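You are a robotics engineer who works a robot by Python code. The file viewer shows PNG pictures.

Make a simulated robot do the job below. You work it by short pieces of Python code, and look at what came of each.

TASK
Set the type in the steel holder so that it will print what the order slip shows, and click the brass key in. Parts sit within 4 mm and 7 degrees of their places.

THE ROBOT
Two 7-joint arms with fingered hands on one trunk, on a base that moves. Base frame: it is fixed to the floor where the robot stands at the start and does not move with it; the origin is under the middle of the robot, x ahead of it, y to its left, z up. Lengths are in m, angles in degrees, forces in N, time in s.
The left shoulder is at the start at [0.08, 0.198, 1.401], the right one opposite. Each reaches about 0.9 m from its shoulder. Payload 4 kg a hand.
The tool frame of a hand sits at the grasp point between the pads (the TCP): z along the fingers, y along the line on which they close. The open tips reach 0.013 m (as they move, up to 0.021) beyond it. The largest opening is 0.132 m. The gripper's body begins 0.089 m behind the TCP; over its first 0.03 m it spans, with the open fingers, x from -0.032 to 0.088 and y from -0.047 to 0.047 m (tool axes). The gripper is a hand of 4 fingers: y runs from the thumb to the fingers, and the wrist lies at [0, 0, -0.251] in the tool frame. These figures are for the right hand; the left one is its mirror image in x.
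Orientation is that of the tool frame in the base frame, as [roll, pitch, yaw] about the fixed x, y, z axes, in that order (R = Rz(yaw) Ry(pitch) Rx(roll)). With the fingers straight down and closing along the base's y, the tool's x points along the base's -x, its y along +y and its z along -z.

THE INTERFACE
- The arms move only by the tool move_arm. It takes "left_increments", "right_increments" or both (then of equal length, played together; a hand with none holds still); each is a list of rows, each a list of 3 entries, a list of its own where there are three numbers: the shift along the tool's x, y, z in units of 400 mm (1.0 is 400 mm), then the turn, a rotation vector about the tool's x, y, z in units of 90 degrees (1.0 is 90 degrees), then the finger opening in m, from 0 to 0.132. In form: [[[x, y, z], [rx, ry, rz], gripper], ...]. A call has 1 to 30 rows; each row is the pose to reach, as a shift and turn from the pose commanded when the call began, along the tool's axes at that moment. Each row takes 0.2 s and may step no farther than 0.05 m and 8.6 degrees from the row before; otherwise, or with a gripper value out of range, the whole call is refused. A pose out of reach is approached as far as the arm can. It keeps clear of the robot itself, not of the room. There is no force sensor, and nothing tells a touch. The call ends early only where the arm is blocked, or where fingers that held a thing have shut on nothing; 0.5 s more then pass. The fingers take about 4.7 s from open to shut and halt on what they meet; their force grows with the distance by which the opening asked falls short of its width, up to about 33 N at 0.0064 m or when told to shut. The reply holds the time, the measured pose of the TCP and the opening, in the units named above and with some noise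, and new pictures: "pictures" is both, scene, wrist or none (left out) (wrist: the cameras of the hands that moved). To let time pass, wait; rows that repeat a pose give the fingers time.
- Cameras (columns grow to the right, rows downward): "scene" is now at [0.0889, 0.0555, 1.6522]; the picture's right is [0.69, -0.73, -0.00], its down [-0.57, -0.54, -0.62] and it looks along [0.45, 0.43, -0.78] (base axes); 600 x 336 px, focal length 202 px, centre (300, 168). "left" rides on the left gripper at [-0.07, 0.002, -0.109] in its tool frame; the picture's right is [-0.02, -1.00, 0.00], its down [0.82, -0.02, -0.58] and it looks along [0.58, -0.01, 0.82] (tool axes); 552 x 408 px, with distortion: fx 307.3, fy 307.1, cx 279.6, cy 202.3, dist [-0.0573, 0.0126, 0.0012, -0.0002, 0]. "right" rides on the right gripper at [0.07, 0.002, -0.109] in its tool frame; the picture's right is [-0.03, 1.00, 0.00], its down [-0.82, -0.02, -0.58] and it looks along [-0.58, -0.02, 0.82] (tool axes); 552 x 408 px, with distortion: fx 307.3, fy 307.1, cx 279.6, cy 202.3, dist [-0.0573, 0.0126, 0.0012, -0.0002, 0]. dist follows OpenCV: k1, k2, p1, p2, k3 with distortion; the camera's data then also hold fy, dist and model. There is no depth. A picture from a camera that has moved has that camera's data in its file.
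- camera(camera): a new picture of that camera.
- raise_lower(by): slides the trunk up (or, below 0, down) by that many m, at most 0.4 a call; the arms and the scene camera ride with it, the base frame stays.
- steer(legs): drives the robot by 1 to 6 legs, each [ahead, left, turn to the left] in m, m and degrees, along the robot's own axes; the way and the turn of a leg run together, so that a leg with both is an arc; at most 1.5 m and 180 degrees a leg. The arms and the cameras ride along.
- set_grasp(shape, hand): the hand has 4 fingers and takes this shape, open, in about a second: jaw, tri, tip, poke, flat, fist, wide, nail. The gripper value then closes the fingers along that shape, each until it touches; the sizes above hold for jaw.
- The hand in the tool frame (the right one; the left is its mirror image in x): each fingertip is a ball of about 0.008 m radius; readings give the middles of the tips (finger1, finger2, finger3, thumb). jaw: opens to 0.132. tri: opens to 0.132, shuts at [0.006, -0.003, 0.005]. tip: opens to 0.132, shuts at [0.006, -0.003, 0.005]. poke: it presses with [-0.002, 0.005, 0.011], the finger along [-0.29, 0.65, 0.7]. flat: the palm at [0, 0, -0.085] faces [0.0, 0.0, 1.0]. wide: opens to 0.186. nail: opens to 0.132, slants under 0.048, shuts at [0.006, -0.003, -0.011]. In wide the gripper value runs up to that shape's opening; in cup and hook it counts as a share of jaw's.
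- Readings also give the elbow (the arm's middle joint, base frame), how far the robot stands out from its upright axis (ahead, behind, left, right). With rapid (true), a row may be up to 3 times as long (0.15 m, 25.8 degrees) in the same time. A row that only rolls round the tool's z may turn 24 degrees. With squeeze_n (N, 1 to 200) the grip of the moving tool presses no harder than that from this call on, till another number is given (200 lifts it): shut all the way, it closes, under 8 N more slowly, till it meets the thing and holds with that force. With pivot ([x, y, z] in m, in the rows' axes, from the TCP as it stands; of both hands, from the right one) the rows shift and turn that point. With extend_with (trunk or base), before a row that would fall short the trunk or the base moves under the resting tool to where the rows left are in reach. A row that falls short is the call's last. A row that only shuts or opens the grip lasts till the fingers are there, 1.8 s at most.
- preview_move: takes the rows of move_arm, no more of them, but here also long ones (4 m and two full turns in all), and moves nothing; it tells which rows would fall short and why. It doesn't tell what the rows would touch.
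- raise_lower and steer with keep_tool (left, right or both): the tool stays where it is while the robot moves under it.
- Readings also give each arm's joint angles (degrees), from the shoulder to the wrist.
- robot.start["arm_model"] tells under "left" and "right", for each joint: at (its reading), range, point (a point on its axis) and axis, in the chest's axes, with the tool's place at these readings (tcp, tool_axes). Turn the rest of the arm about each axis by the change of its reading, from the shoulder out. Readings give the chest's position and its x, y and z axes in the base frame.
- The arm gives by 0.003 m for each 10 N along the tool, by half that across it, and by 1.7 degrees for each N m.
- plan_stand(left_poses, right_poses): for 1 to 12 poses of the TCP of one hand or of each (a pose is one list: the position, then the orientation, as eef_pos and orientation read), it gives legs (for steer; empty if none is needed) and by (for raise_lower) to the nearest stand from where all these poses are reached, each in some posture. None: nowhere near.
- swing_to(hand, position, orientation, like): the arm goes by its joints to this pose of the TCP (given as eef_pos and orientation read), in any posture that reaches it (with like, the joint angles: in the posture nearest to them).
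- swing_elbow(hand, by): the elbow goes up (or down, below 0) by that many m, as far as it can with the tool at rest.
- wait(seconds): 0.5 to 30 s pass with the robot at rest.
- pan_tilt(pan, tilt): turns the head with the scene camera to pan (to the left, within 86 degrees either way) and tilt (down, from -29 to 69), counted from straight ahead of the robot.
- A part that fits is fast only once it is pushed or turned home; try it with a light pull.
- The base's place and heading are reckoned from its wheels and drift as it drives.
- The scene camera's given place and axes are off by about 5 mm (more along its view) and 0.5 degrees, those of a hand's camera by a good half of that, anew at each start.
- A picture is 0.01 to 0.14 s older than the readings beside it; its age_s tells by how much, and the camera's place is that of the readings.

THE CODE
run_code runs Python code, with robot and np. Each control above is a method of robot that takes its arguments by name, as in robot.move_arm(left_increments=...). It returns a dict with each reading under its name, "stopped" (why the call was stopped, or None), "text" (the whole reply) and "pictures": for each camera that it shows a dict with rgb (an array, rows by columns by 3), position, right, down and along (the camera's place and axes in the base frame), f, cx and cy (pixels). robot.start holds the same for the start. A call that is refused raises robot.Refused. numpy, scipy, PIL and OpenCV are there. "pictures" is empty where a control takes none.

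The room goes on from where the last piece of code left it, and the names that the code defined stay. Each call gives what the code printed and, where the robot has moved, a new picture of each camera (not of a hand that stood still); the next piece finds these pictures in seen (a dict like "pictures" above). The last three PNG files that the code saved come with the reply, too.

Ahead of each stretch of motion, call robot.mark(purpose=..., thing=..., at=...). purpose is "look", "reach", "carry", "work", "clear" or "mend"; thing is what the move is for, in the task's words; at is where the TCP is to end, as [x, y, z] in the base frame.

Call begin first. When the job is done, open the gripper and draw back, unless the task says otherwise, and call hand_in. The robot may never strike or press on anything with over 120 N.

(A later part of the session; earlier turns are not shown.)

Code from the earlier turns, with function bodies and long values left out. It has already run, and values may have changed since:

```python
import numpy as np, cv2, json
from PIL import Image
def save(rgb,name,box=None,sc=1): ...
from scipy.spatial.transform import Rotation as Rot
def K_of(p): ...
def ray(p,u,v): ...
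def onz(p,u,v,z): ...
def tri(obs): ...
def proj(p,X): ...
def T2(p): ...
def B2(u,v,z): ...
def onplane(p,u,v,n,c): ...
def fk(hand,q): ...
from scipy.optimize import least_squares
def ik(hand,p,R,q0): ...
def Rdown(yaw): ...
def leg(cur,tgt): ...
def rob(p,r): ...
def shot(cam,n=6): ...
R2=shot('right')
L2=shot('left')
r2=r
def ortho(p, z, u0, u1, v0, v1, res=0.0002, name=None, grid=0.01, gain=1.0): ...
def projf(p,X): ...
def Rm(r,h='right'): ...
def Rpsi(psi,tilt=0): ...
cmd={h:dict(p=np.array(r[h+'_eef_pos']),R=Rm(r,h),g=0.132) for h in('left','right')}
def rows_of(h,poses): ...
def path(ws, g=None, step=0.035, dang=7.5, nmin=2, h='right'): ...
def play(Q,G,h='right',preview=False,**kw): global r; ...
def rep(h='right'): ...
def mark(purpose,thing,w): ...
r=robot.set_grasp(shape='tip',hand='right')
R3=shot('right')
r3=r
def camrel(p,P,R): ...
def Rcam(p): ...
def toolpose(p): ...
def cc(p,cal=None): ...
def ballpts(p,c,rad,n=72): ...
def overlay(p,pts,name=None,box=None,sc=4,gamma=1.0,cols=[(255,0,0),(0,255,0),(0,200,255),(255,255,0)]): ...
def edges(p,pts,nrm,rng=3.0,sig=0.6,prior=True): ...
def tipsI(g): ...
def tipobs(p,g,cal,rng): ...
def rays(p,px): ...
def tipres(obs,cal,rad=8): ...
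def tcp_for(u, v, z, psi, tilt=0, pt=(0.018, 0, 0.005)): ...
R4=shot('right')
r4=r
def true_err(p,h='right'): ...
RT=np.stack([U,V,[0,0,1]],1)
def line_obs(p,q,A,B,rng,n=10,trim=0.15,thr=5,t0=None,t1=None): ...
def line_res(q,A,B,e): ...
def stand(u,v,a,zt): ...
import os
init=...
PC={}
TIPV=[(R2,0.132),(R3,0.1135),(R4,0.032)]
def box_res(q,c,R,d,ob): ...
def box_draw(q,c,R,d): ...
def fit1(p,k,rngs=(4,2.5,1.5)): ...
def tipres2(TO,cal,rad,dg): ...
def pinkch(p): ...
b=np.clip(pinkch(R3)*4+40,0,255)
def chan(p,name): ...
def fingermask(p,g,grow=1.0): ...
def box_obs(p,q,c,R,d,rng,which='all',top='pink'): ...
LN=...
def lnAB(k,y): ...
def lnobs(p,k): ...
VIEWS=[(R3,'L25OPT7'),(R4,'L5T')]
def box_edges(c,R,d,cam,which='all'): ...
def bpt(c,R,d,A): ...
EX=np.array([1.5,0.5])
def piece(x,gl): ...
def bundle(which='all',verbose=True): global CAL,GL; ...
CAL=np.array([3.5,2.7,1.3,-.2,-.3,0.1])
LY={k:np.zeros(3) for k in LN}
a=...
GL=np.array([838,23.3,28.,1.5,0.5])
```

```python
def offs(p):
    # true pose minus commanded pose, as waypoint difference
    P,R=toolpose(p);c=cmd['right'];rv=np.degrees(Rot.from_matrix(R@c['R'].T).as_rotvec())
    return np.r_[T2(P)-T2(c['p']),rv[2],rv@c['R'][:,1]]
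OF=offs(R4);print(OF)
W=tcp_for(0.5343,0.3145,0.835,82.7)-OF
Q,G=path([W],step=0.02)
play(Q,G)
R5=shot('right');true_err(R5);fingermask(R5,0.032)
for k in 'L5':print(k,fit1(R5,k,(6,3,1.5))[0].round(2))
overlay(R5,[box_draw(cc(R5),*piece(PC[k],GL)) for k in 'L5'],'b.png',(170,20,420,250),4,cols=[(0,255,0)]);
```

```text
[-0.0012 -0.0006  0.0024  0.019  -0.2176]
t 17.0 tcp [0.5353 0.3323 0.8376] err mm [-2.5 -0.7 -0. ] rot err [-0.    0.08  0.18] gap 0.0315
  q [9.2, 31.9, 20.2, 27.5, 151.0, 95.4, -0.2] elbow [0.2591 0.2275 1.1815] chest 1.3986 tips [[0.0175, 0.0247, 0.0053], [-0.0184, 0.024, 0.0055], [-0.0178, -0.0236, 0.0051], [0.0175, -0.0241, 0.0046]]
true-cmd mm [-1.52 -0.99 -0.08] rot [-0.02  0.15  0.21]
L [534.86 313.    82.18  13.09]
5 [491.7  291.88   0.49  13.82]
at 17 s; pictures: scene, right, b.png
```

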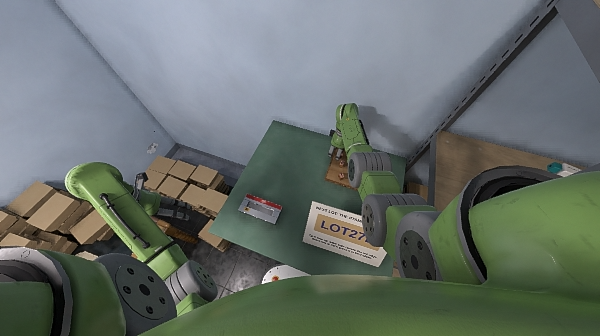

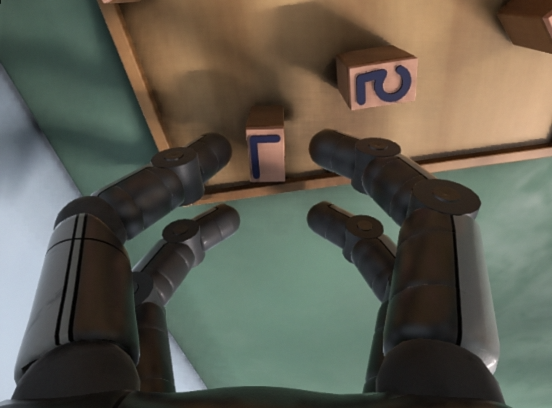

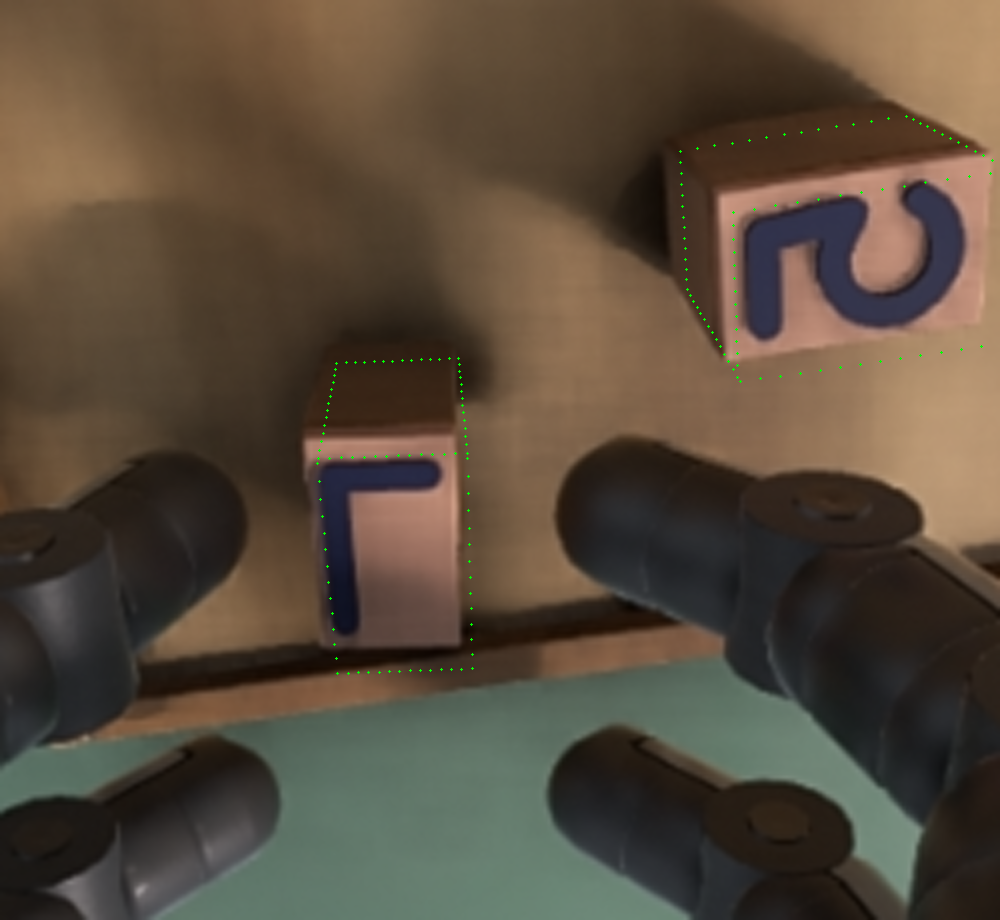

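```python
print(R4['position_sd'],R5['position_sd'])
def qcheck(rr,p):
    pp,RR,_=fk('right',np.array(rr['right_joint angles']));C=np.array(rr['chest axes']).T
    P,R=toolpose(p);print('fk-cam',((T2(np.array(rr['chest position'])+C@pp)-T2(P))*1000).round(1),np.degrees(Rot.from_matrix(R.T@C@RR).as_rotvec()).round(2),'chest',rr['chest position'],rr['chest axes'][2],rr['robot x, y, heading'])
r5=r
for rr,p in((r2,R2),(r3,R3),(r4,R4),(r5,R5)):qcheck(rr,p)
VIEWS=[(R3,'25OPT7'),(R4,'L5T'),(R5,'L5')]
_f1=fit1
def fit1(p,k,rngs=None): return _f1(p,k,(6,3,1.5) if p['position'][2]<1.0 else (3,2,1.5))
CAL=np.array([3.2,3.6,0.3,0,0,0.2]);GL=np.array([837.5,23.5,29,1.8,0.2])
for i in range(3):bundle()
for k in 'L5':print(k,[fit1(p,k)[0].round(2) for p in(R3,R4,R5)])
```

```text
[0. 0. 0.] [0. 0. 0.]
fk-cam [-0.3 -1.5  0.2] [-0.03 -0.06 -0.06] chest [0.0821, 0.2978, 1.3966] [0.0015, 0.002, 1.0] [0.0795, 0.2969, 48.4]
fk-cam [-0.2 -0.8  0. ] [-0.1  -0.17  0.02] chest [0.0808, 0.2959, 1.3981] [0.0009, 0.0012, 1.0] [0.0793, 0.2968, 48.4]
fk-cam [-0.2 -1.5  0.1] [-0.04 -0.13 -0.02] chest [0.0813, 0.2963, 1.3981] [0.0013, 0.0015, 1.0] [0.0793, 0.2968, 48.4]
fk-cam [-0.5 -2.   1. ] [-0.02 -0.16 -0.  ] chest [0.0824, 0.2961, 1.3986] [0.0015, 0.0018, 1.0] [0.0793, 0.2968, 48.4]
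cal [ 4.14  3.74 -1.74  0.06  0.3   0.07] gl [837.1   23.41  29.11   2.08  -0.27] rad 8.67 dg [ 1.22 -0.11  2.57 -0.02  1.44  0.13] rms [0.42 0.13 0.37] {'far': array([ 3.7,  5. , -6. ]), 'left': array([ 0. ,  1. , -0.5]), 'back': array([-0., -0., -0.])}
cal [ 4.29  3.98 -2.86  0.16  0.39  0.09] gl [837.41  23.6   28.53   0.67  -0.22] rad 8.22 dg [ 1.41 -0.04  2.33 -0.06  0.85  0.06] rms [0.37 0.22 0.34] {'far': array([ 4.5,  6. , -6.7]), 'left': array([ 1.2,  2.1, -3.3]), 'back': array([ 0.,  0., -0.])}
cal [ 4.23  3.98 -2.71  0.16  0.41  0.08] gl [837.08  23.66  28.57   0.42  -0.17] rad 8.31 dg [ 1.41 -0.01  1.79 -0.16  0.92  0.11] rms [0.39 0.22 0.39] {'far': array([ 4.6,  6.1, -7.1]), 'left': array([ 1.1,  2.1, -3.4]), 'back': array([ 0., -0., -0.])}
L [array([534.23, 313.51,  82.44,  17.19]), array([534.86, 314.09,  82.07,  14.67]), array([534.86, 314.  ,  82.28,  14.19])]
5 [array([488.01, 292.17,   0.52,  15.01]), array([488.4 , 292.39,   0.4 ,  15.01]), array([488.45, 292.2 ,   0.69,  14.96])]
at 17 s; pictures: none, as the robot has not moved
```

```python
W=cmd['right']['w']+[0.0008,0,0,-0.4,0]
play([W,W],[0.026,0.008],squeeze_n=12)
R6=shot('right');true_err(R6);fingermask(R6,0.013)
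print(fit1(R6,'L')[0].round(2))
overlay(R6,[box_draw(cc(R6),*piece(PC[k],GL)) for k in 'L5'],'b.png',(170,20,420,250),4,cols=[(0,255,0)]);
```

```text
t 18.6 tcp [0.5383 0.333  0.8386] err mm [-0.3  0.   1. ] rot err [ 0.1  -0.02 -0.22] gap 0.0099
  q [9.2, 32.3, 19.8, 27.3, 151.1, 95.1, 0.0] elbow [0.2604 0.2259 1.1813] chest 1.3986 tips [[0.0179, 0.013, 0.0053], [-0.0179, 0.005, 0.0019], [-0.0181, -0.0066, 0.0016], [0.0186, -0.0134, 0.0053]]
true-cmd mm [-0.97 -0.15 -0.4 ] rot [ 0.11  0.17 -0.13]
[534.7  314.86  83.86  14.35]
at 19 s; pictures: scene, right, b.png
```

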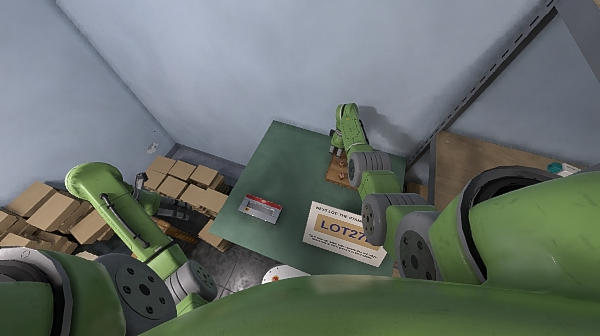

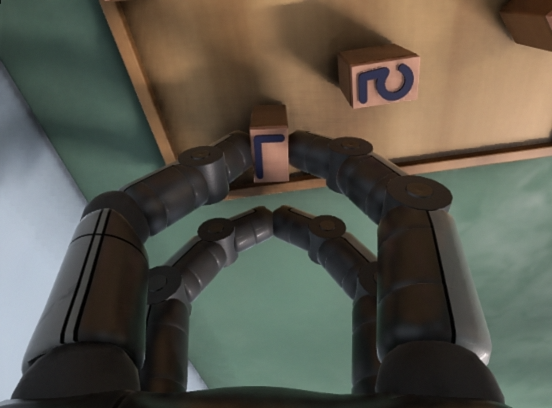

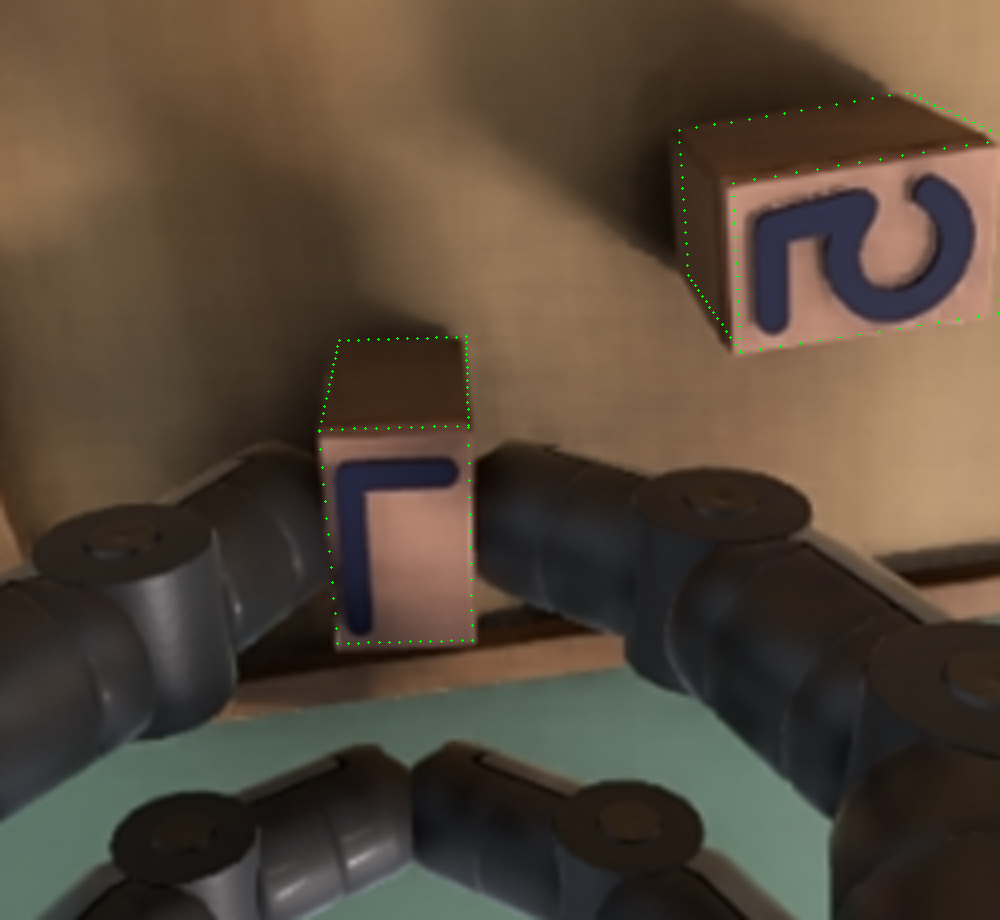

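```python
ortho(cc(R2),0.823,0.10,0.22,0.45,0.66,name='a.png')
w=cmd['right']['w']
W=tcp_for(0.156,0.512,0.872,0)
mark('carry','type L',tcp_for(0.156,0.512,0.833,0))
Q,G=path([w+[0,0,0.02,0,0],w+[-0.003,0.003,0.048,0,0],[0.39,0.46,0.915,45,0],W],step=0.03,dang=6.5)
play(Q,G,preview=True)
play(Q,G)
R7=shot('right');true_err(R7);fingermask(R7,0.011);r7=r
save(R7['rgb'],'b.png',None,2)
ortho(cc(R7),0.823,0.10,0.22,0.45,0.66,name='c.png')
```

```text
17 every row is in reach
right fingertips at the last pose, as now bent (base frame): [[0.274, 0.628, 0.874], [0.311, 0.632, 0.877], [0.314, 0.622, 0.877], [0.282, 0.604, 0.874]]
t 23.2 tcp [0.1713 0.5124 0.8792] err mm [-2.7  0.4  2.2] rot err [-0.1  0.2 -0.1] gap 0.0096
  q [-39.3, -8.0, 36.8, 72.5, 135.4, 126.5, 114.7] elbow [0.0626 0.2238 1.1069] chest 1.4023 tips [[0.0182, 0.0141, 0.005], [-0.0185, 0.0081, 0.0041], [-0.0175, -0.0085, 0.0042], [0.0169, -0.0144, 0.0055]]
true-cmd mm [-2.25 -0.93  1.07] rot [0.08 0.28 0.04]
at 23 s; pictures: scene, right, a.png, b.png, c.png
```

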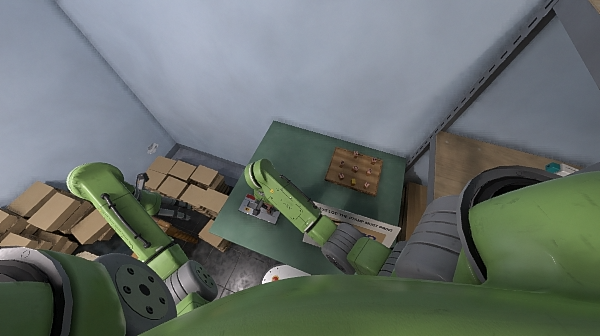

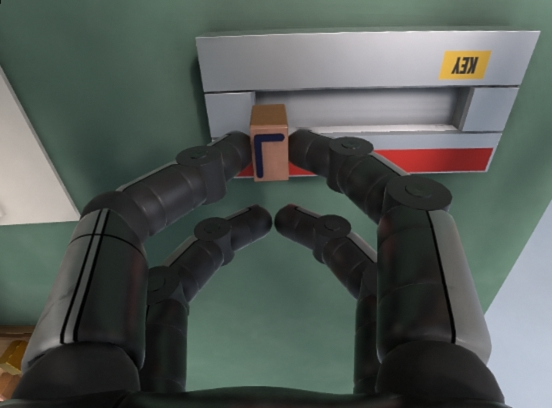

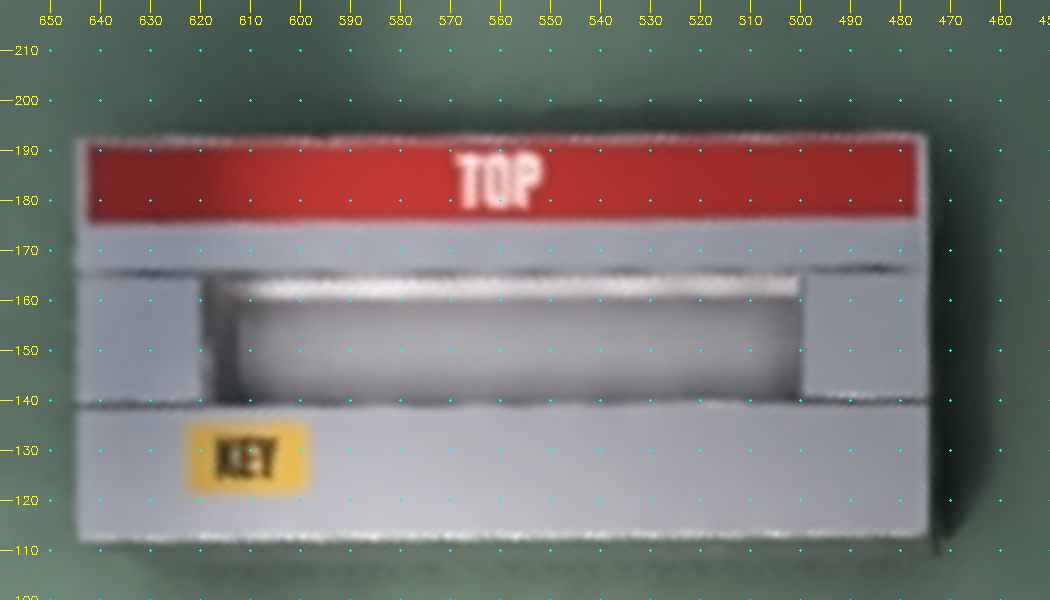

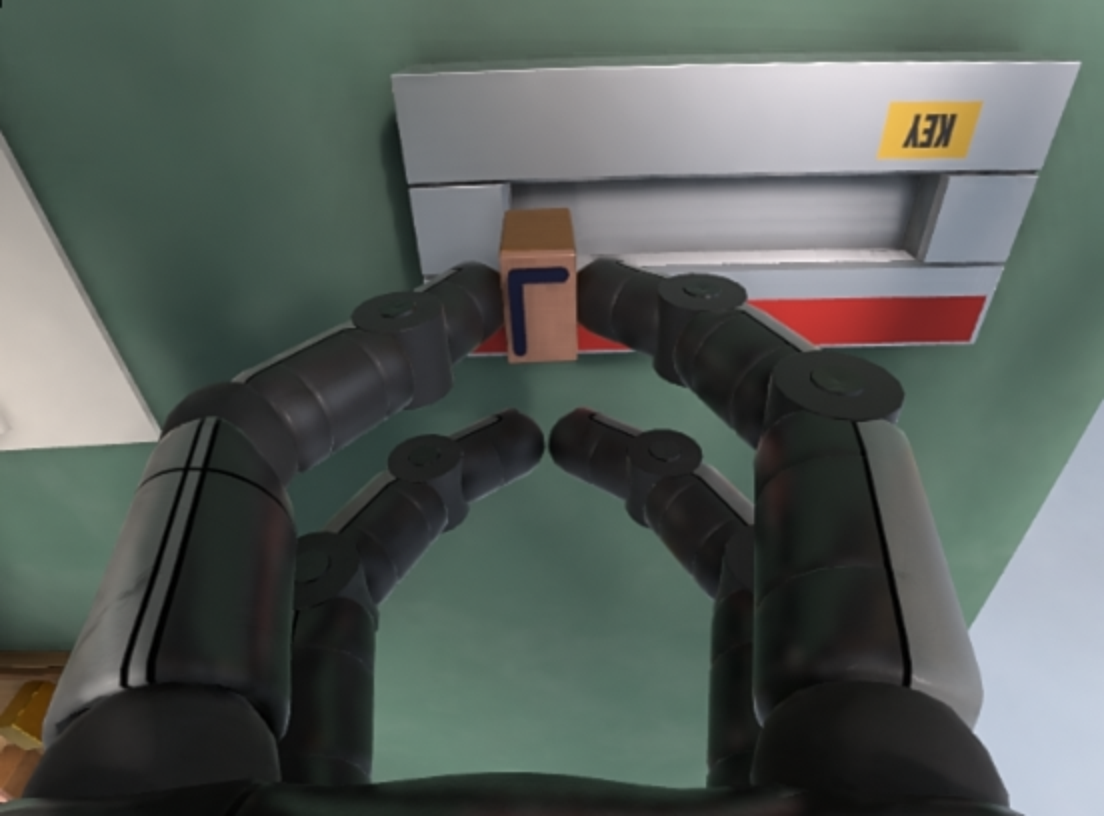

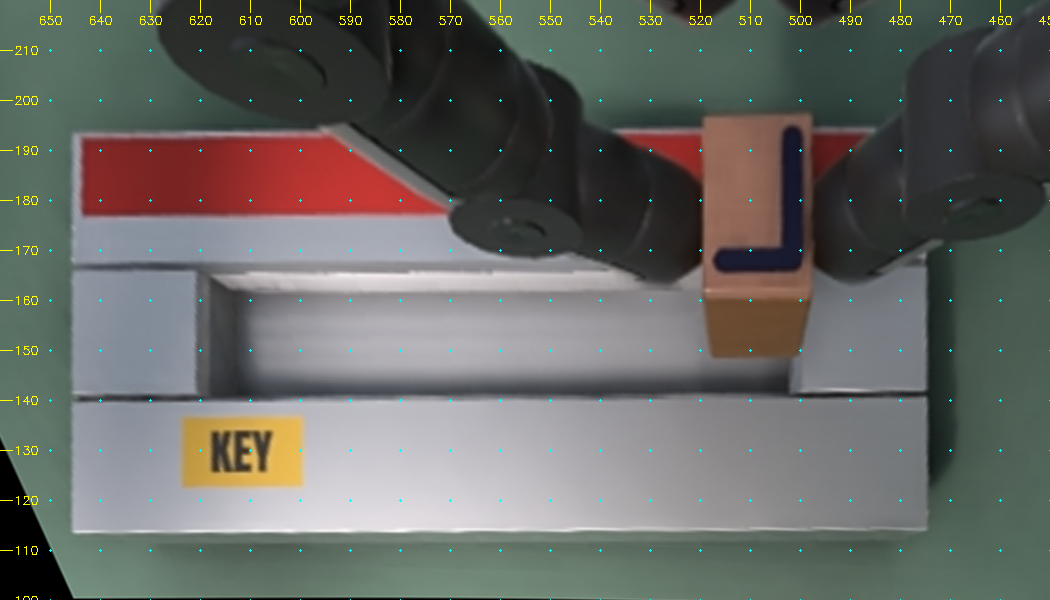

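```python
ortho(cc(R7),0.824,0.13,0.18,0.59,0.65,res=0.00006,name='a.png',grid=0.005)
ortho(cc(R7),0.824,0.13,0.18,0.47,0.53,res=0.00006,name='b.png',grid=0.005)
a=overlay(R6,[],None,(235,90,305,195),7,0.7);b=overlay(R7,[],None,(235,90,305,195),7,0.7)
Image.fromarray(np.hstack([a,b])).save('c.png')
```

```text
at 23 s; pictures: a.png, b.png, c.png
```

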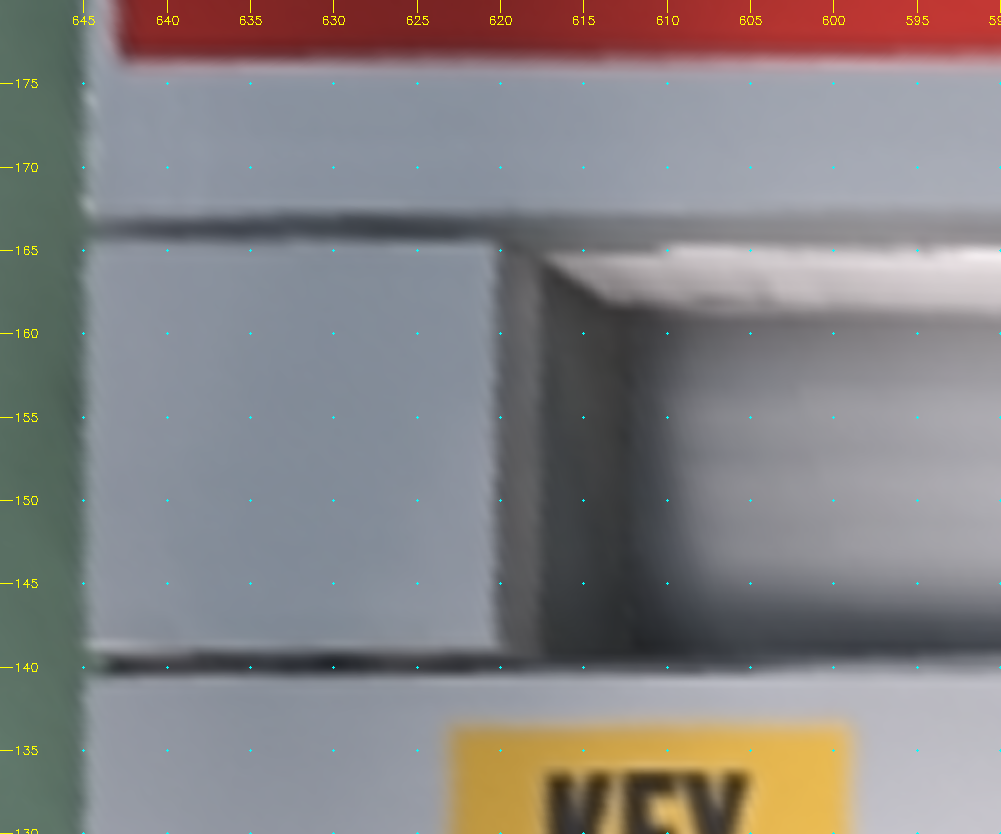

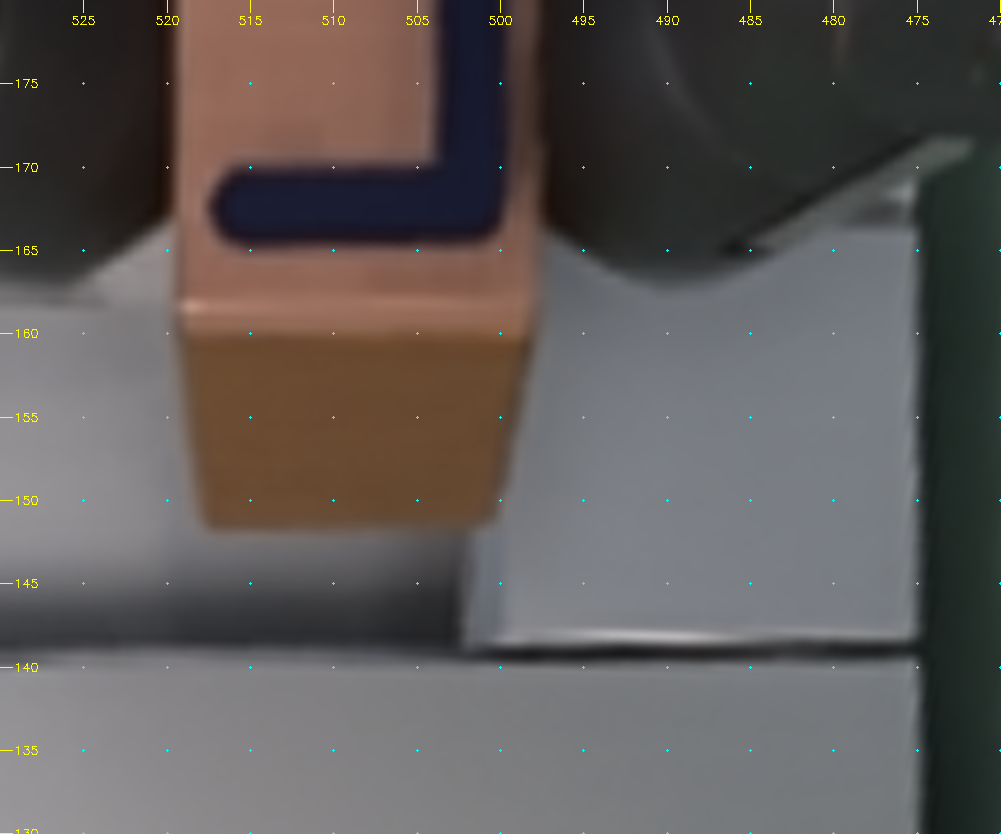

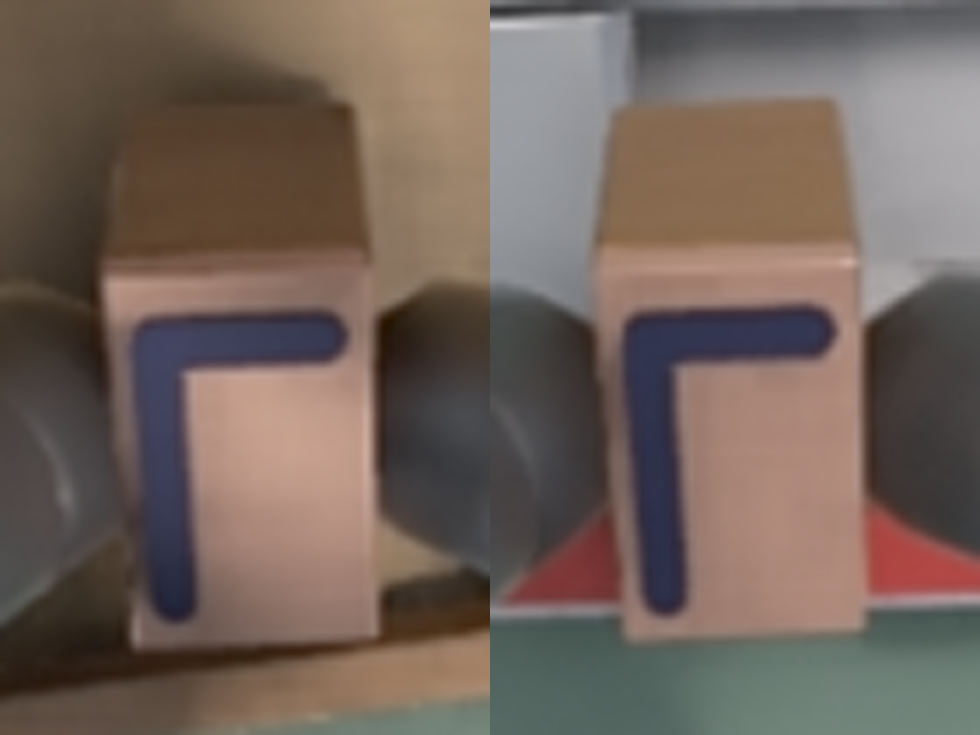

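```python
# holder lines in holder coords (mm): (axis fixed 0=u/1=v, value, from, to, channel)
HP=np.array([153.5,560.0,0.3,824.0])
HL=[[0,-39.5,-82,82,None],[0,23,-81,81,'rg'],[0,39,-81,81,'rg'],[1,83,25,37,'rg'],[1,-83,25,37,'rg'],
    [1,85,-37,20,'bg'],[1,-85,-37,20,'bg'],[0,-16.5,41,61,'bg'],[0,-30.5,41,61,'bg'],[1,39,-29,-18,'bg'],[1,63,-29,-18,'bg']]
HV=np.array([l[1] for l in HL],float)
def hpt(hp,a,b,dz=0):
    c,R=stand(*hp);return c+R@np.array([a,b,dz])/1000
def hAB(hp,i,hv):
    l=HL[i];return (hpt(hp,hv[i],l[2]),hpt(hp,hv[i],l[3])) if l[0]==0 else (hpt(hp,l[2],hv[i]),hpt(hp,l[3],hv[i]))
def hobs(p,hp,rng):
    q=cc(p);out=[]
    for i,l in enumerate(HL):
        e=line_obs(chan(p,l[4] or 'bg'),q,*hAB(hp,i,HV),rng,n=int(np.clip((l[3]-l[2])/3,6,40)),trim=0,thr=8)
        if len(e)>2:out.append((i,e))
    return out
def hres(q,hp,hv,ob):return np.concatenate([line_res(q,*hAB(hp,i,hv),e) for i,e in ob])
def hfit(p,zsd=0.05):
    q=cc(p);hp=HP.copy()
    for rng in(5,2.5,1.5):
        ob=hobs(p,hp,rng)
        hp=least_squares(lambda y:np.r_[hres(q,y,HV,ob)/0.4,np.repeat((y-HP)/[3,3,2,zsd]/3,9)],hp,loss='cauchy').x
    ob=hobs(p,hp,1.2)
    return hp,ob,np.std(hres(q,hp,HV,ob))
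def addmask(p,c,R,d,grow=3):
    pts=projf(cc(p),bpt(c,R,d,np.array([[a,b,l] for a in(-1,1) for b in(-1,1) for l in(0,2)],float)))
    m=np.zeros(p['rgb'].shape[:2],np.uint8);cv2.fillConvexPoly(m,cv2.convexHull(pts.round().astype(np.int32)),1)
    return cv2.dilate(m,np.ones((2*grow+1,2*grow+1),np.uint8))>0
def masked(p,boxes):
    q={k:v for k,v in p.items() if k not in('pink','rg','bg')};m=p['mask'].copy()
    for b in boxes:m|=addmask(p,*b)
    q['mask']=m;return q
def pick_level(q,c,R,d,ob):
    out=[]
    for A,Bq,e in ob:
        if A[2]==1 and Bq[2]==1:
            A0,B0=A*[1,1,0],Bq*[1,1,0]
            r1=abs(np.median(box_res(q,c,R,d,[(A,Bq,e)])));r0=abs(np.median(box_res(q,c,R,d,[(A0,B0,e)])))
            if r0<r1:A,Bq=A0,B0
        out.append((A,Bq,e))
    return out
def fit1(p,k,rngs=None):
    rngs=(6,3,2) if p['position'][2]<1.0 else (3,2,1.5)
    q=cc(p);x=PC[k].copy()
    for rng in rngs:
        ob=pick_level(q,*piece(x,GL),box_obs(p,q,*piece(x,GL),rng))
        x=least_squares(lambda y:np.r_[box_res(q,*piece(y,GL),ob)/0.4,(y-PC[k])/[3,3,3,0.5]],x,loss='soft_l1').x
    return x,pick_level(q,*piece(x,GL),box_obs(p,q,*piece(x,GL),rngs[-1]))
P6,Rt6=toolpose(R6);c,Rr,d=piece(PC['L'],GL);P7,Rt7=toolpose(R7)
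R7m=masked(R7,[(P7+Rt7@Rt6.T@(c-P6),Rt7@Rt6.T@Rr,d)])
HVIEWS=[R2,R7m]
def bundle2():
    global CAL,GL,HP,HV
    ks=sorted({k for _,kk in VIEWS for k in kk});OB=[(p,k,fit1(p,k)[1]) for p,kk in VIEWS for k in kk]
    LO=[(p,k,lnobs(p,k)) for p,_ in VIEWS for k in LN];LO=[x for x in LO if x[2] is not None and len(x[2])>3];lk=list(LN)
    HO=[(p,hfit(p,2)[1]) for p in HVIEWS];ALL=[p for p,_ in VIEWS]+HVIEWS
    TO=[tipobs(p,g,CAL,3) for p,g in TIPV]
    parts=[CAL,GL,[8.3],np.concatenate([PC[k] for k in ks]),np.concatenate([LY[k] for k in lk]),np.zeros(2*len(TO)),HP,HV,np.zeros(3*len(ALL))]
    ix=np.cumsum([len(a) for a in parts])[:-1];x0=np.concatenate(parts)
    def f(x,pr=False):
        cal,gl,rad,pc,ly,dg,hp,hv,dv=np.split(x,ix);pc=pc.reshape(-1,4);ly=ly.reshape(-1,3);dg=dg.reshape(-1,2);qs={}
        for p,o_ in zip(ALL,dv.reshape(-1,3)):
            q=cc(p,cal);q['position']=q['position']+RT@o_/1000;qs[id(p)]=q
        a=np.concatenate([box_res(qs[id(p)],*piece(pc[ks.index(k)],gl),ob) for p,k,ob in OB])
        b=np.concatenate([line_res(qs[id(p)],*lnAB(k,ly[lk.index(k)]),e) for p,k,e in LO])
        c=tipres2(TO,cal,rad[0],dg);h=np.concatenate([hres(qs[id(p)],hp,hv,ob) for p,ob in HO])
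        if pr:return [round(float(np.std(z)),2) for z in(a,b,c,h)]
        return np.concatenate([a/0.8,b/0.8,c/0.9,h/0.6,cal[:3]/4,cal[3:]/0.4,dg[:,0]/1,dg[:,1]/0.4,(rad-8.2)/0.2,ly.ravel()/10,np.repeat((gl[3:]-[3,0])/[.9,.3],9),dv/0.25,(x-x0)/20])
    x=least_squares(f,x0,loss='soft_l1',max_nfev=12).x
    cal,gl,rad,pc,ly,dg,hp,hv,dv=np.split(x,ix);CAL,GL,HP,HV=cal.copy(),gl.copy(),hp.copy(),hv.copy()
    for i,k in enumerate(ks):PC[k]=pc[4*i:4*i+4].copy()
    for i,k in enumerate(lk):LY[k]=ly[3*i:3*i+3].copy()
    print('cal',CAL.round(2),'gl',GL.round(2),'rad',rad.round(2),'dg',dg.round(1),'rms',f(x,True),'\nHP',HP.round(2),HV.round(2),'\ndv',dv.round(1))
GL=np.array([837.5,23.1,29,3,0.]);LN.pop('back');LY.pop('back')
for i in range(3):bundle2()
for k in PC:print(k,PC[k].round(2))
print(hfit(R7m)[::2],hfit(R2)[::2])
overlay(R7,[np.vstack([e for i,e in hfit(R7m)[1]])],'a.png',(180,20,552,200),3);
```

```text
cal [ 3.35  3.35 -0.96 -0.07  0.27  0.19] gl [837.07  23.25  29.22   2.65  -0.01] rad [8.24] dg [-0.3  0.   0.4 -0.1  0.5  0.1] rms [0.38, 0.08, 0.3, 0.13] 
HP [154.14 560.47   0.13 822.09] [-39.84  23.66  39.62  83.28 -83.08  85.31 -85.36 -16.71 -30.6   39.2
  63.13] 
dv [-0.   0.5  0.   0.2 -0.6 -0.1 -0.1 -0.   0.1  0.7 -0.2 -0.  -0.7  0.2
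  0. ]
cal [ 2.94  3.25 -0.58 -0.13  0.3   0.19] gl [837.06  23.32  29.08   2.57  -0.09] rad [8.26] dg [-0.7 -0.   0.6 -0.1  0.4  0.1] rms [0.35, 0.09, 0.24, 0.13] 
HP [154.27 560.59   0.11 821.86] [-39.78  23.68  39.6   83.27 -83.01  85.3  -85.29 -16.68 -30.55  39.19
  63.13] 
dv [-0.   0.7  0.1  0.2 -0.4 -0.3 -0.2 -0.   0.1  0.8 -0.3 -0.  -0.8  0.3
  0. ]
cal [ 3.04  3.48 -0.48 -0.05  0.25  0.23] gl [837.1   23.39  29.53   2.65  -0.04] rad [8.27] dg [-0.7 -0.   0.6 -0.1  0.4  0.1] rms [0.31, 0.08, 0.24, 0.13] 
HP [154.48 560.55   0.08 821.63] [-39.77  23.74  39.69  83.3  -83.07  85.31 -85.34 -16.65 -30.53  39.21
  63.14] 
dv [-0.   0.8  0.   0.2 -0.4 -0.3 -0.2 -0.   0.2  0.7 -0.3 -0.  -0.7  0.3
  0. ]
L [535.   314.29  82.35  14.27]
2 [566.05 243.19  14.35  15.7 ]
5 [489.18 293.12   0.41  14.83]
O [483.44 226.76  72.03  19.91]
P [ 19079.04   4584.07 -29472.02   3425.17]
T [421.78 278.62  36.54  16.53]
K [414.79 220.89  15.    15.5 ]
7 [408.67 163.14  -8.7    3.45]
(array([155.1755, 560.218 ,   0.0691, 821.6276]), np.float64(0.11149379700428123)) (array([153.7785, 560.8942,   0.111 , 821.6346]), np.float64(0.13724343167704636))
at 23 s; pictures: a.png
```

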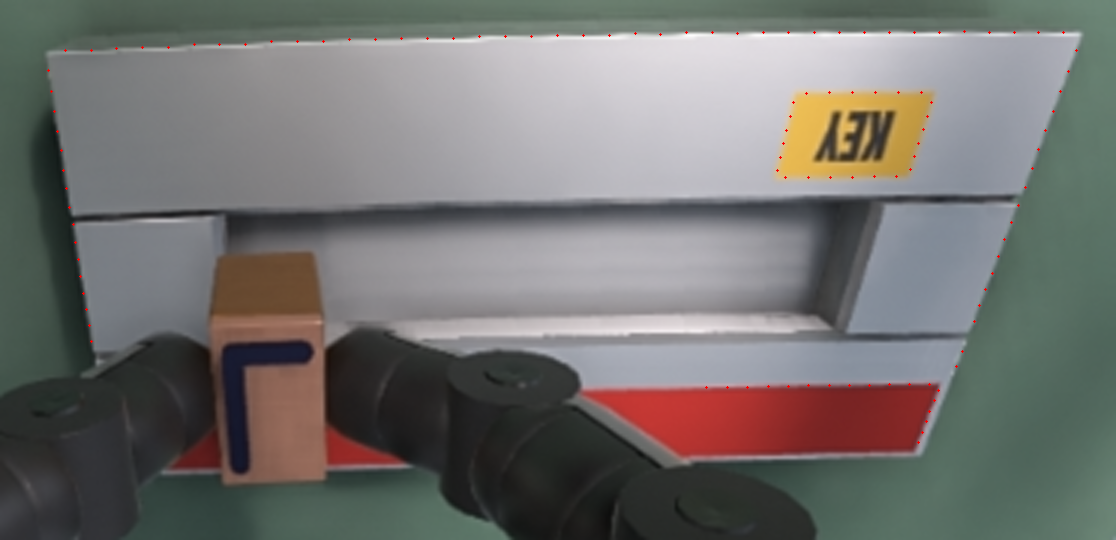

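```python
PC['P']=np.array([489.3,164,0.5,17.3]);PC['7']=np.array([419.5,161.5,-28,14.]);PC['K']=np.array([415.3,221,15,14.])
for k in 'P7':PC[k]=fit1(R3,k)[0];print(k,PC[k])
def hand_of(p,k):
    P,R=toolpose(p);c,Rr,d=piece(PC[k],GL);return dict(k=k,c=R.T@(c-P),R=R.T@Rr,d=d)
def held_fit(p,Hd,top='pink',sd=(2,1.5,0.25,2,2,4),rngs=(4,2.5,2)):
    P,R=toolpose(p);q=cc(p);pp={k:v for k,v in p.items() if k in('rgb',)}
    def mk(x):return P+R@(Hd['c']+x[:3]/1000),R@Rot.from_rotvec(np.radians(x[3:6])).as_matrix()@Hd['R'],Hd['d']+[x[7]/1000,x[6]/1000,0,0,0]
    x=np.zeros(8)
    for rng in rngs:
        ob=pick_level(q,*mk(x),box_obs(pp,q,*mk(x),rng,top=top))
        o=least_squares(lambda y:np.r_[box_res(q,*mk(y),ob)/0.5,np.repeat(y/np.r_[sd,0.4,0.1]/3,9)],x,loss='soft_l1');x=o.x
    c,Rr,d=mk(x)
    print('held shift',x.round(2),'rms',np.std(box_res(q,c,Rr,d,ob)).round(2),'in tool',(R.T@(c-P)*1000).round(2),'dims',(d*1000).round(2))
    return dict(k=Hd['k'],c=R.T@(c-P),R=R.T@Rr,d=d),ob
def inworld(p,Hd):P,R=toolpose(p);return P+R@Hd['c'],R@Hd['R'],Hd['d']
def inslot(p,Hd,hp):
    c,Rr,d=inworld(p,Hd);hc,hR=stand(*hp)
    top=hR.T@(c-hc)*1000;bot=hR.T@(c-Rr[:,2]*d[2]-hc)*1000;e=Rot.from_matrix(hR.T@Rr).as_euler('xyz',degrees=True)
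    print('in slot: top',top.round(2),'foot',bot.round(2),'rpy',e.round(2));return top,bot,e
HdL=hand_of(R6,'L')
HdL,ob=held_fit(R7,HdL,top=None)
hp7=hfit(R7m)[0];inslot(R7,HdL,hp7)
def slot_draw(q,hp):
    o=[]
    for a,b,dz in((13.9,60.6,0),(12.3,58.6,-2),(12.3,58.6,-12)):
        for t in np.linspace(-1,1,60):o+=[hpt(hp,a,b*t,dz),hpt(hp,-a,b*t,dz)]
        for t in np.linspace(-1,1,14):o+=[hpt(hp,a*t,b,dz),hpt(hp,a*t,-b,dz)]
    return projf(q,np.array(o))
overlay(R7,[box_draw(cc(R7),*inworld(R7,HdL)),slot_draw(cc(R7),hp7),np.vstack([o[2] for o in ob])],'a.png',(230,80,350,195),9)
overlay(R7,[slot_draw(cc(R7),hp7)],'b.png',(400,75,500,145),10);
```

```text
P [489.6969 162.2238  -0.3972  17.6261]
7 [420.9948 163.1262 -28.1228  13.9737]
held shift [-0.35  0.09  0.14  1.93 -0.29 -0.29  0.29 -0.1 ] rms 0.3 in tool [18.39  0.27  0.41] dims [23.29 14.56 29.53  2.65 -0.04]
in slot: top [ -1.88 -48.87  56.12] foot [ -1.67 -49.85  26.61] rpy [-1.9  -0.4   0.14]
at 23 s; pictures: a.png, b.png
```

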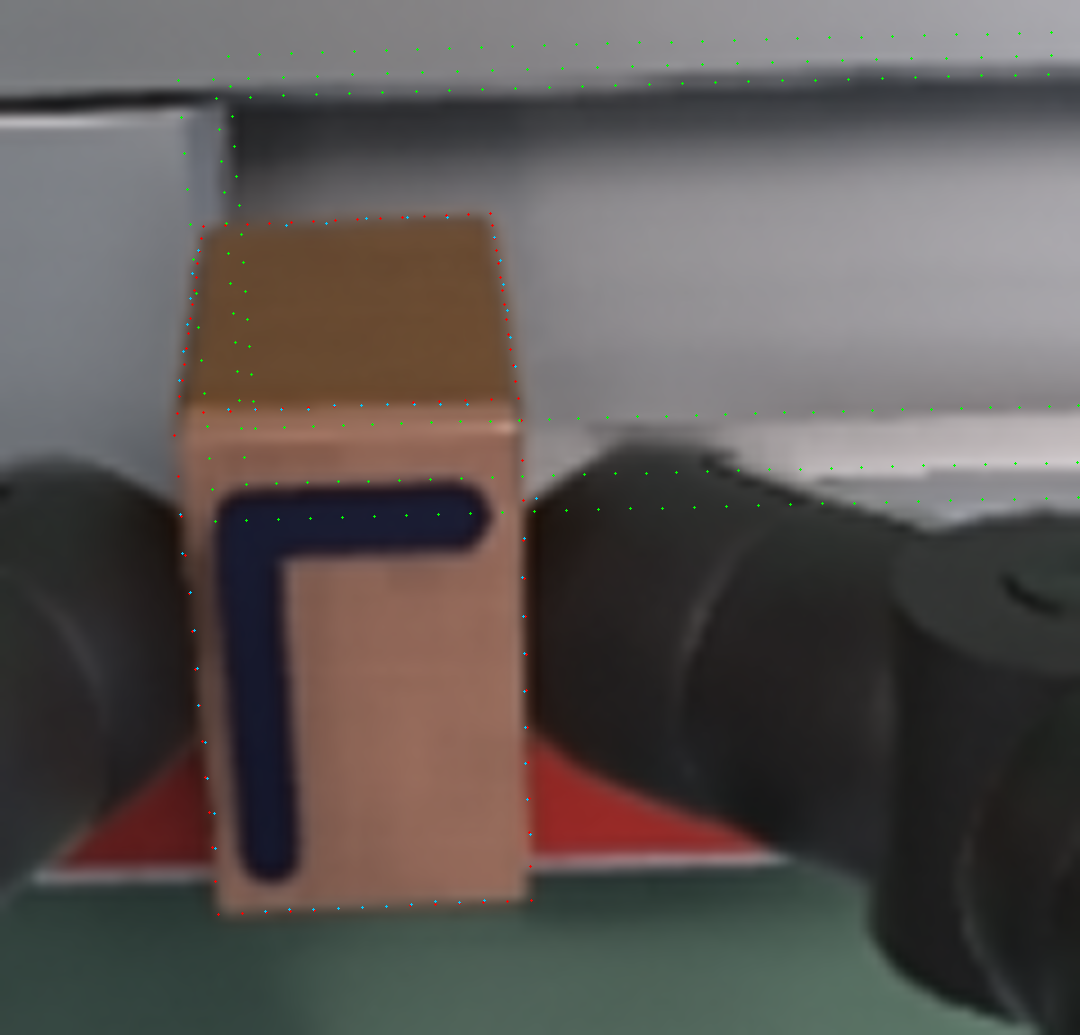

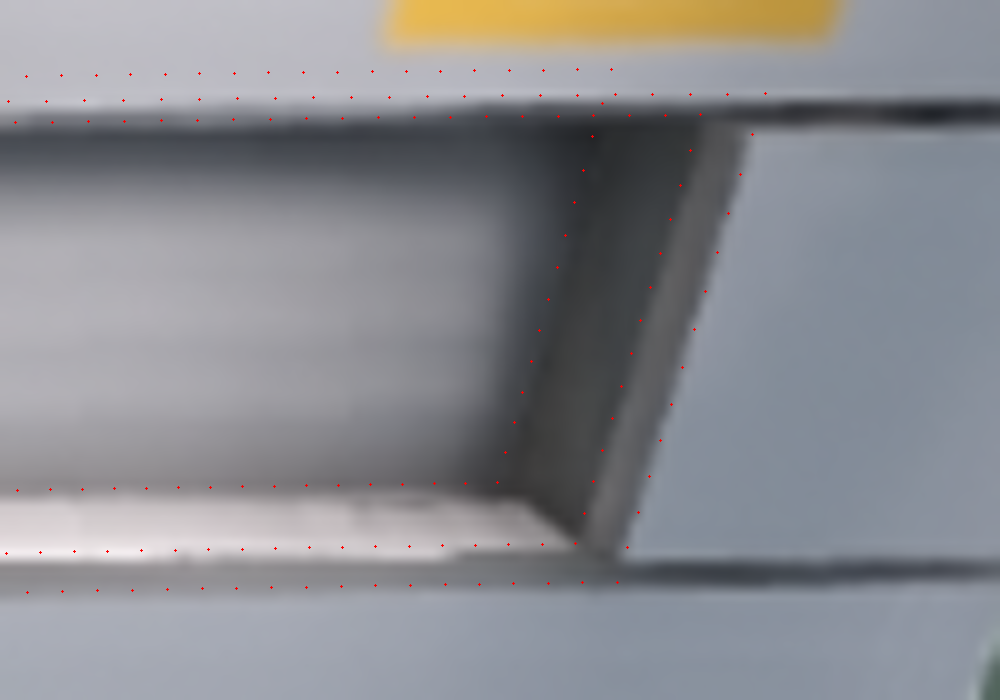

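```python
def look_slot(Hd,g,others=(),top=None,name='a.png',box=(200,60,360,200),sc=7,**kw):
    p=shot('right');true_err(p);fingermask(p,g)
    H2,ob=held_fit(p,Hd,top=top,**kw)
    pm=masked(p,[inworld(p,H2)]+list(others));hp,hob,rms=hfit(pm);print('holder',hp.round(2),'rms',rms.round(2),[i for i,e in hob])
    t,b,e=inslot(p,H2,hp)
    overlay(p,[box_draw(cc(p),*inworld(p,H2)),slot_draw(cc(p),hp)],name,box,sc,0.8)
    return pm,H2,hp,t,b,e
W=cmd['right']['w']+[0.0018,-0.0003,-0.023,0,0]
Q,G=path([W],step=0.012);play(Q,G)
R8,H8,hp8,t,b,e=look_slot(HdL,0.011)
```

```text
t 24.5 tcp [0.1737 0.5108 0.8569] err mm [-2.1 -0.9  2.9] rot err [0.1 0.2 0.1] gap 0.0096
  q [-39.0, -6.6, 33.3, 71.5, 138.4, 121.5, 117.5] elbow [0.0628 0.2215 1.0997] chest 1.4023 tips [[0.0179, 0.0131, 0.0053], [-0.019, 0.0063, 0.0033], [-0.0179, -0.006, 0.0013], [0.0182, -0.0134, 0.0045]]
true-cmd mm [-2.37 -2.02  2.27] rot [0.14 0.27 0.01]
held shift [-0.15 -0.13 -0.15 -0.59  0.03  0.47  0.01  0.11] rms 0.3 in tool [18.24  0.13  0.25] dims [23.4  14.57 29.53  2.65 -0.04]
holder [154.92 559.94   0.12 821.66] rms 0.19 [0, 1, 2, 3, 5, 6, 7, 8, 9, 10]
in slot: top [  0.17 -50.12  34.45] foot [  0.36 -50.82   4.93] rpy [-1.37 -0.37 -0.36]
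at 25 s; pictures: scene, right, a.png
```

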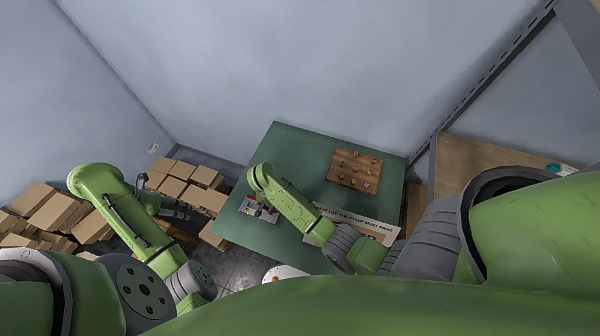

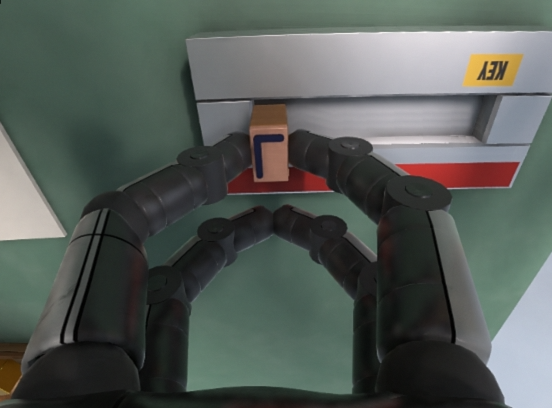

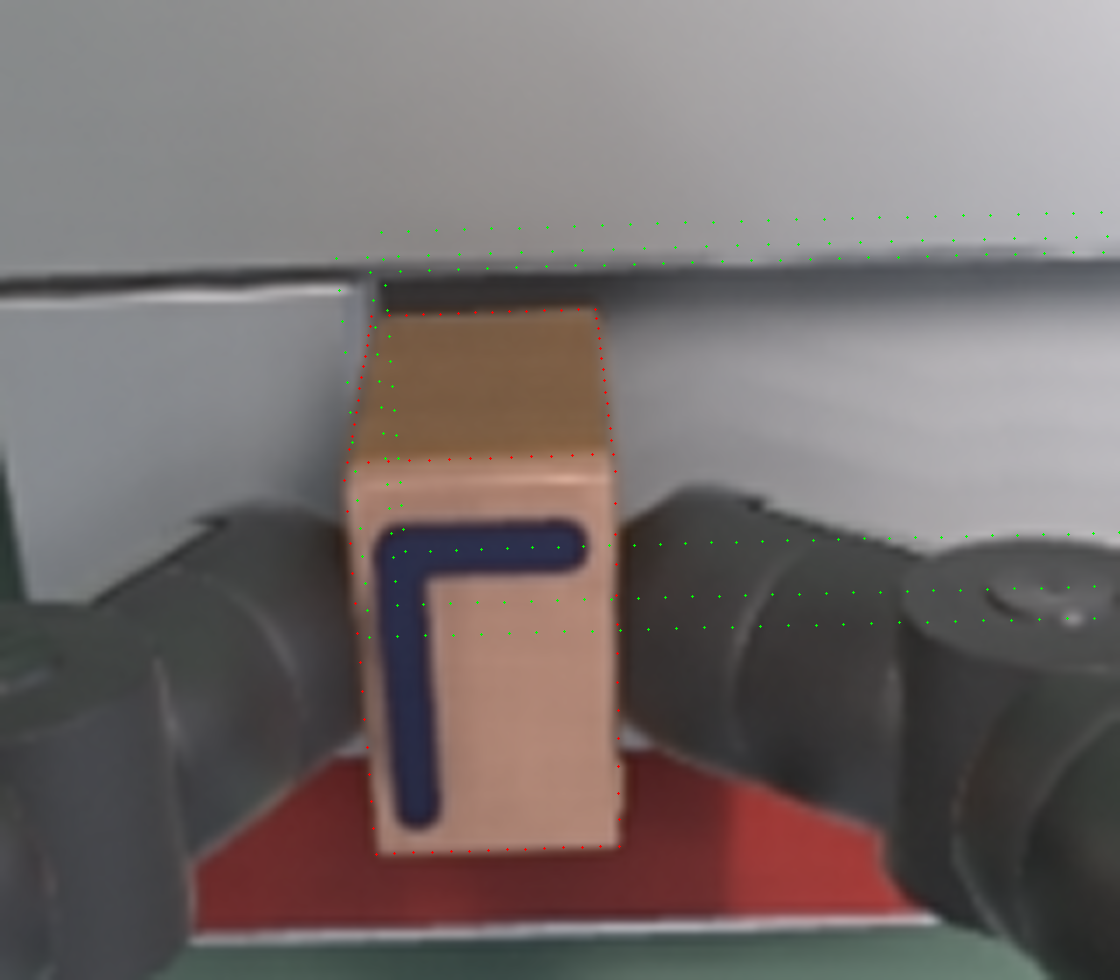

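```python
W=cmd['right']['w']+[-0.0001,0.0005,-0.0172,0,0]
Q,G=path([W],step=0.006);play(Q,G)
R9,H9,hp9,t,b,e=look_slot(HdL,0.011)
```

```text
t 26.2 tcp [0.1736 0.5121 0.8391] err mm [-2.1 -0.1  2.3] rot err [-0.1  0.2 -0.1] gap 0.0089
  q [-39.1, -5.1, 30.4, 70.1, 140.8, 117.3, 119.9] elbow [0.0628 0.2238 1.0981] chest 1.4023 tips [[0.0179, 0.0131, 0.0053], [-0.019, 0.0063, 0.0033], [-0.0173, -0.0062, 0.0035], [0.0182, -0.0134, 0.0045]]
true-cmd mm [-3.31 -0.03  3.16] rot [-0.04  0.28 -0.15]
held shift [-0.28 -0.4  -0.1  -1.63 -0.82  0.43 -0.04  0.07] rms 0.24 in tool [18.11 -0.13  0.31] dims [23.37 14.52 29.53  2.65 -0.04]
holder [154.41 560.37   0.19 821.65] rms 0.34 [0, 1, 2, 6, 7, 8]
in slot: top [ -0.28 -48.37  18.09] foot [  0.34 -48.45 -11.43] rpy [-0.14 -1.22 -0.26]
at 26 s; pictures: scene, right, a.png
```

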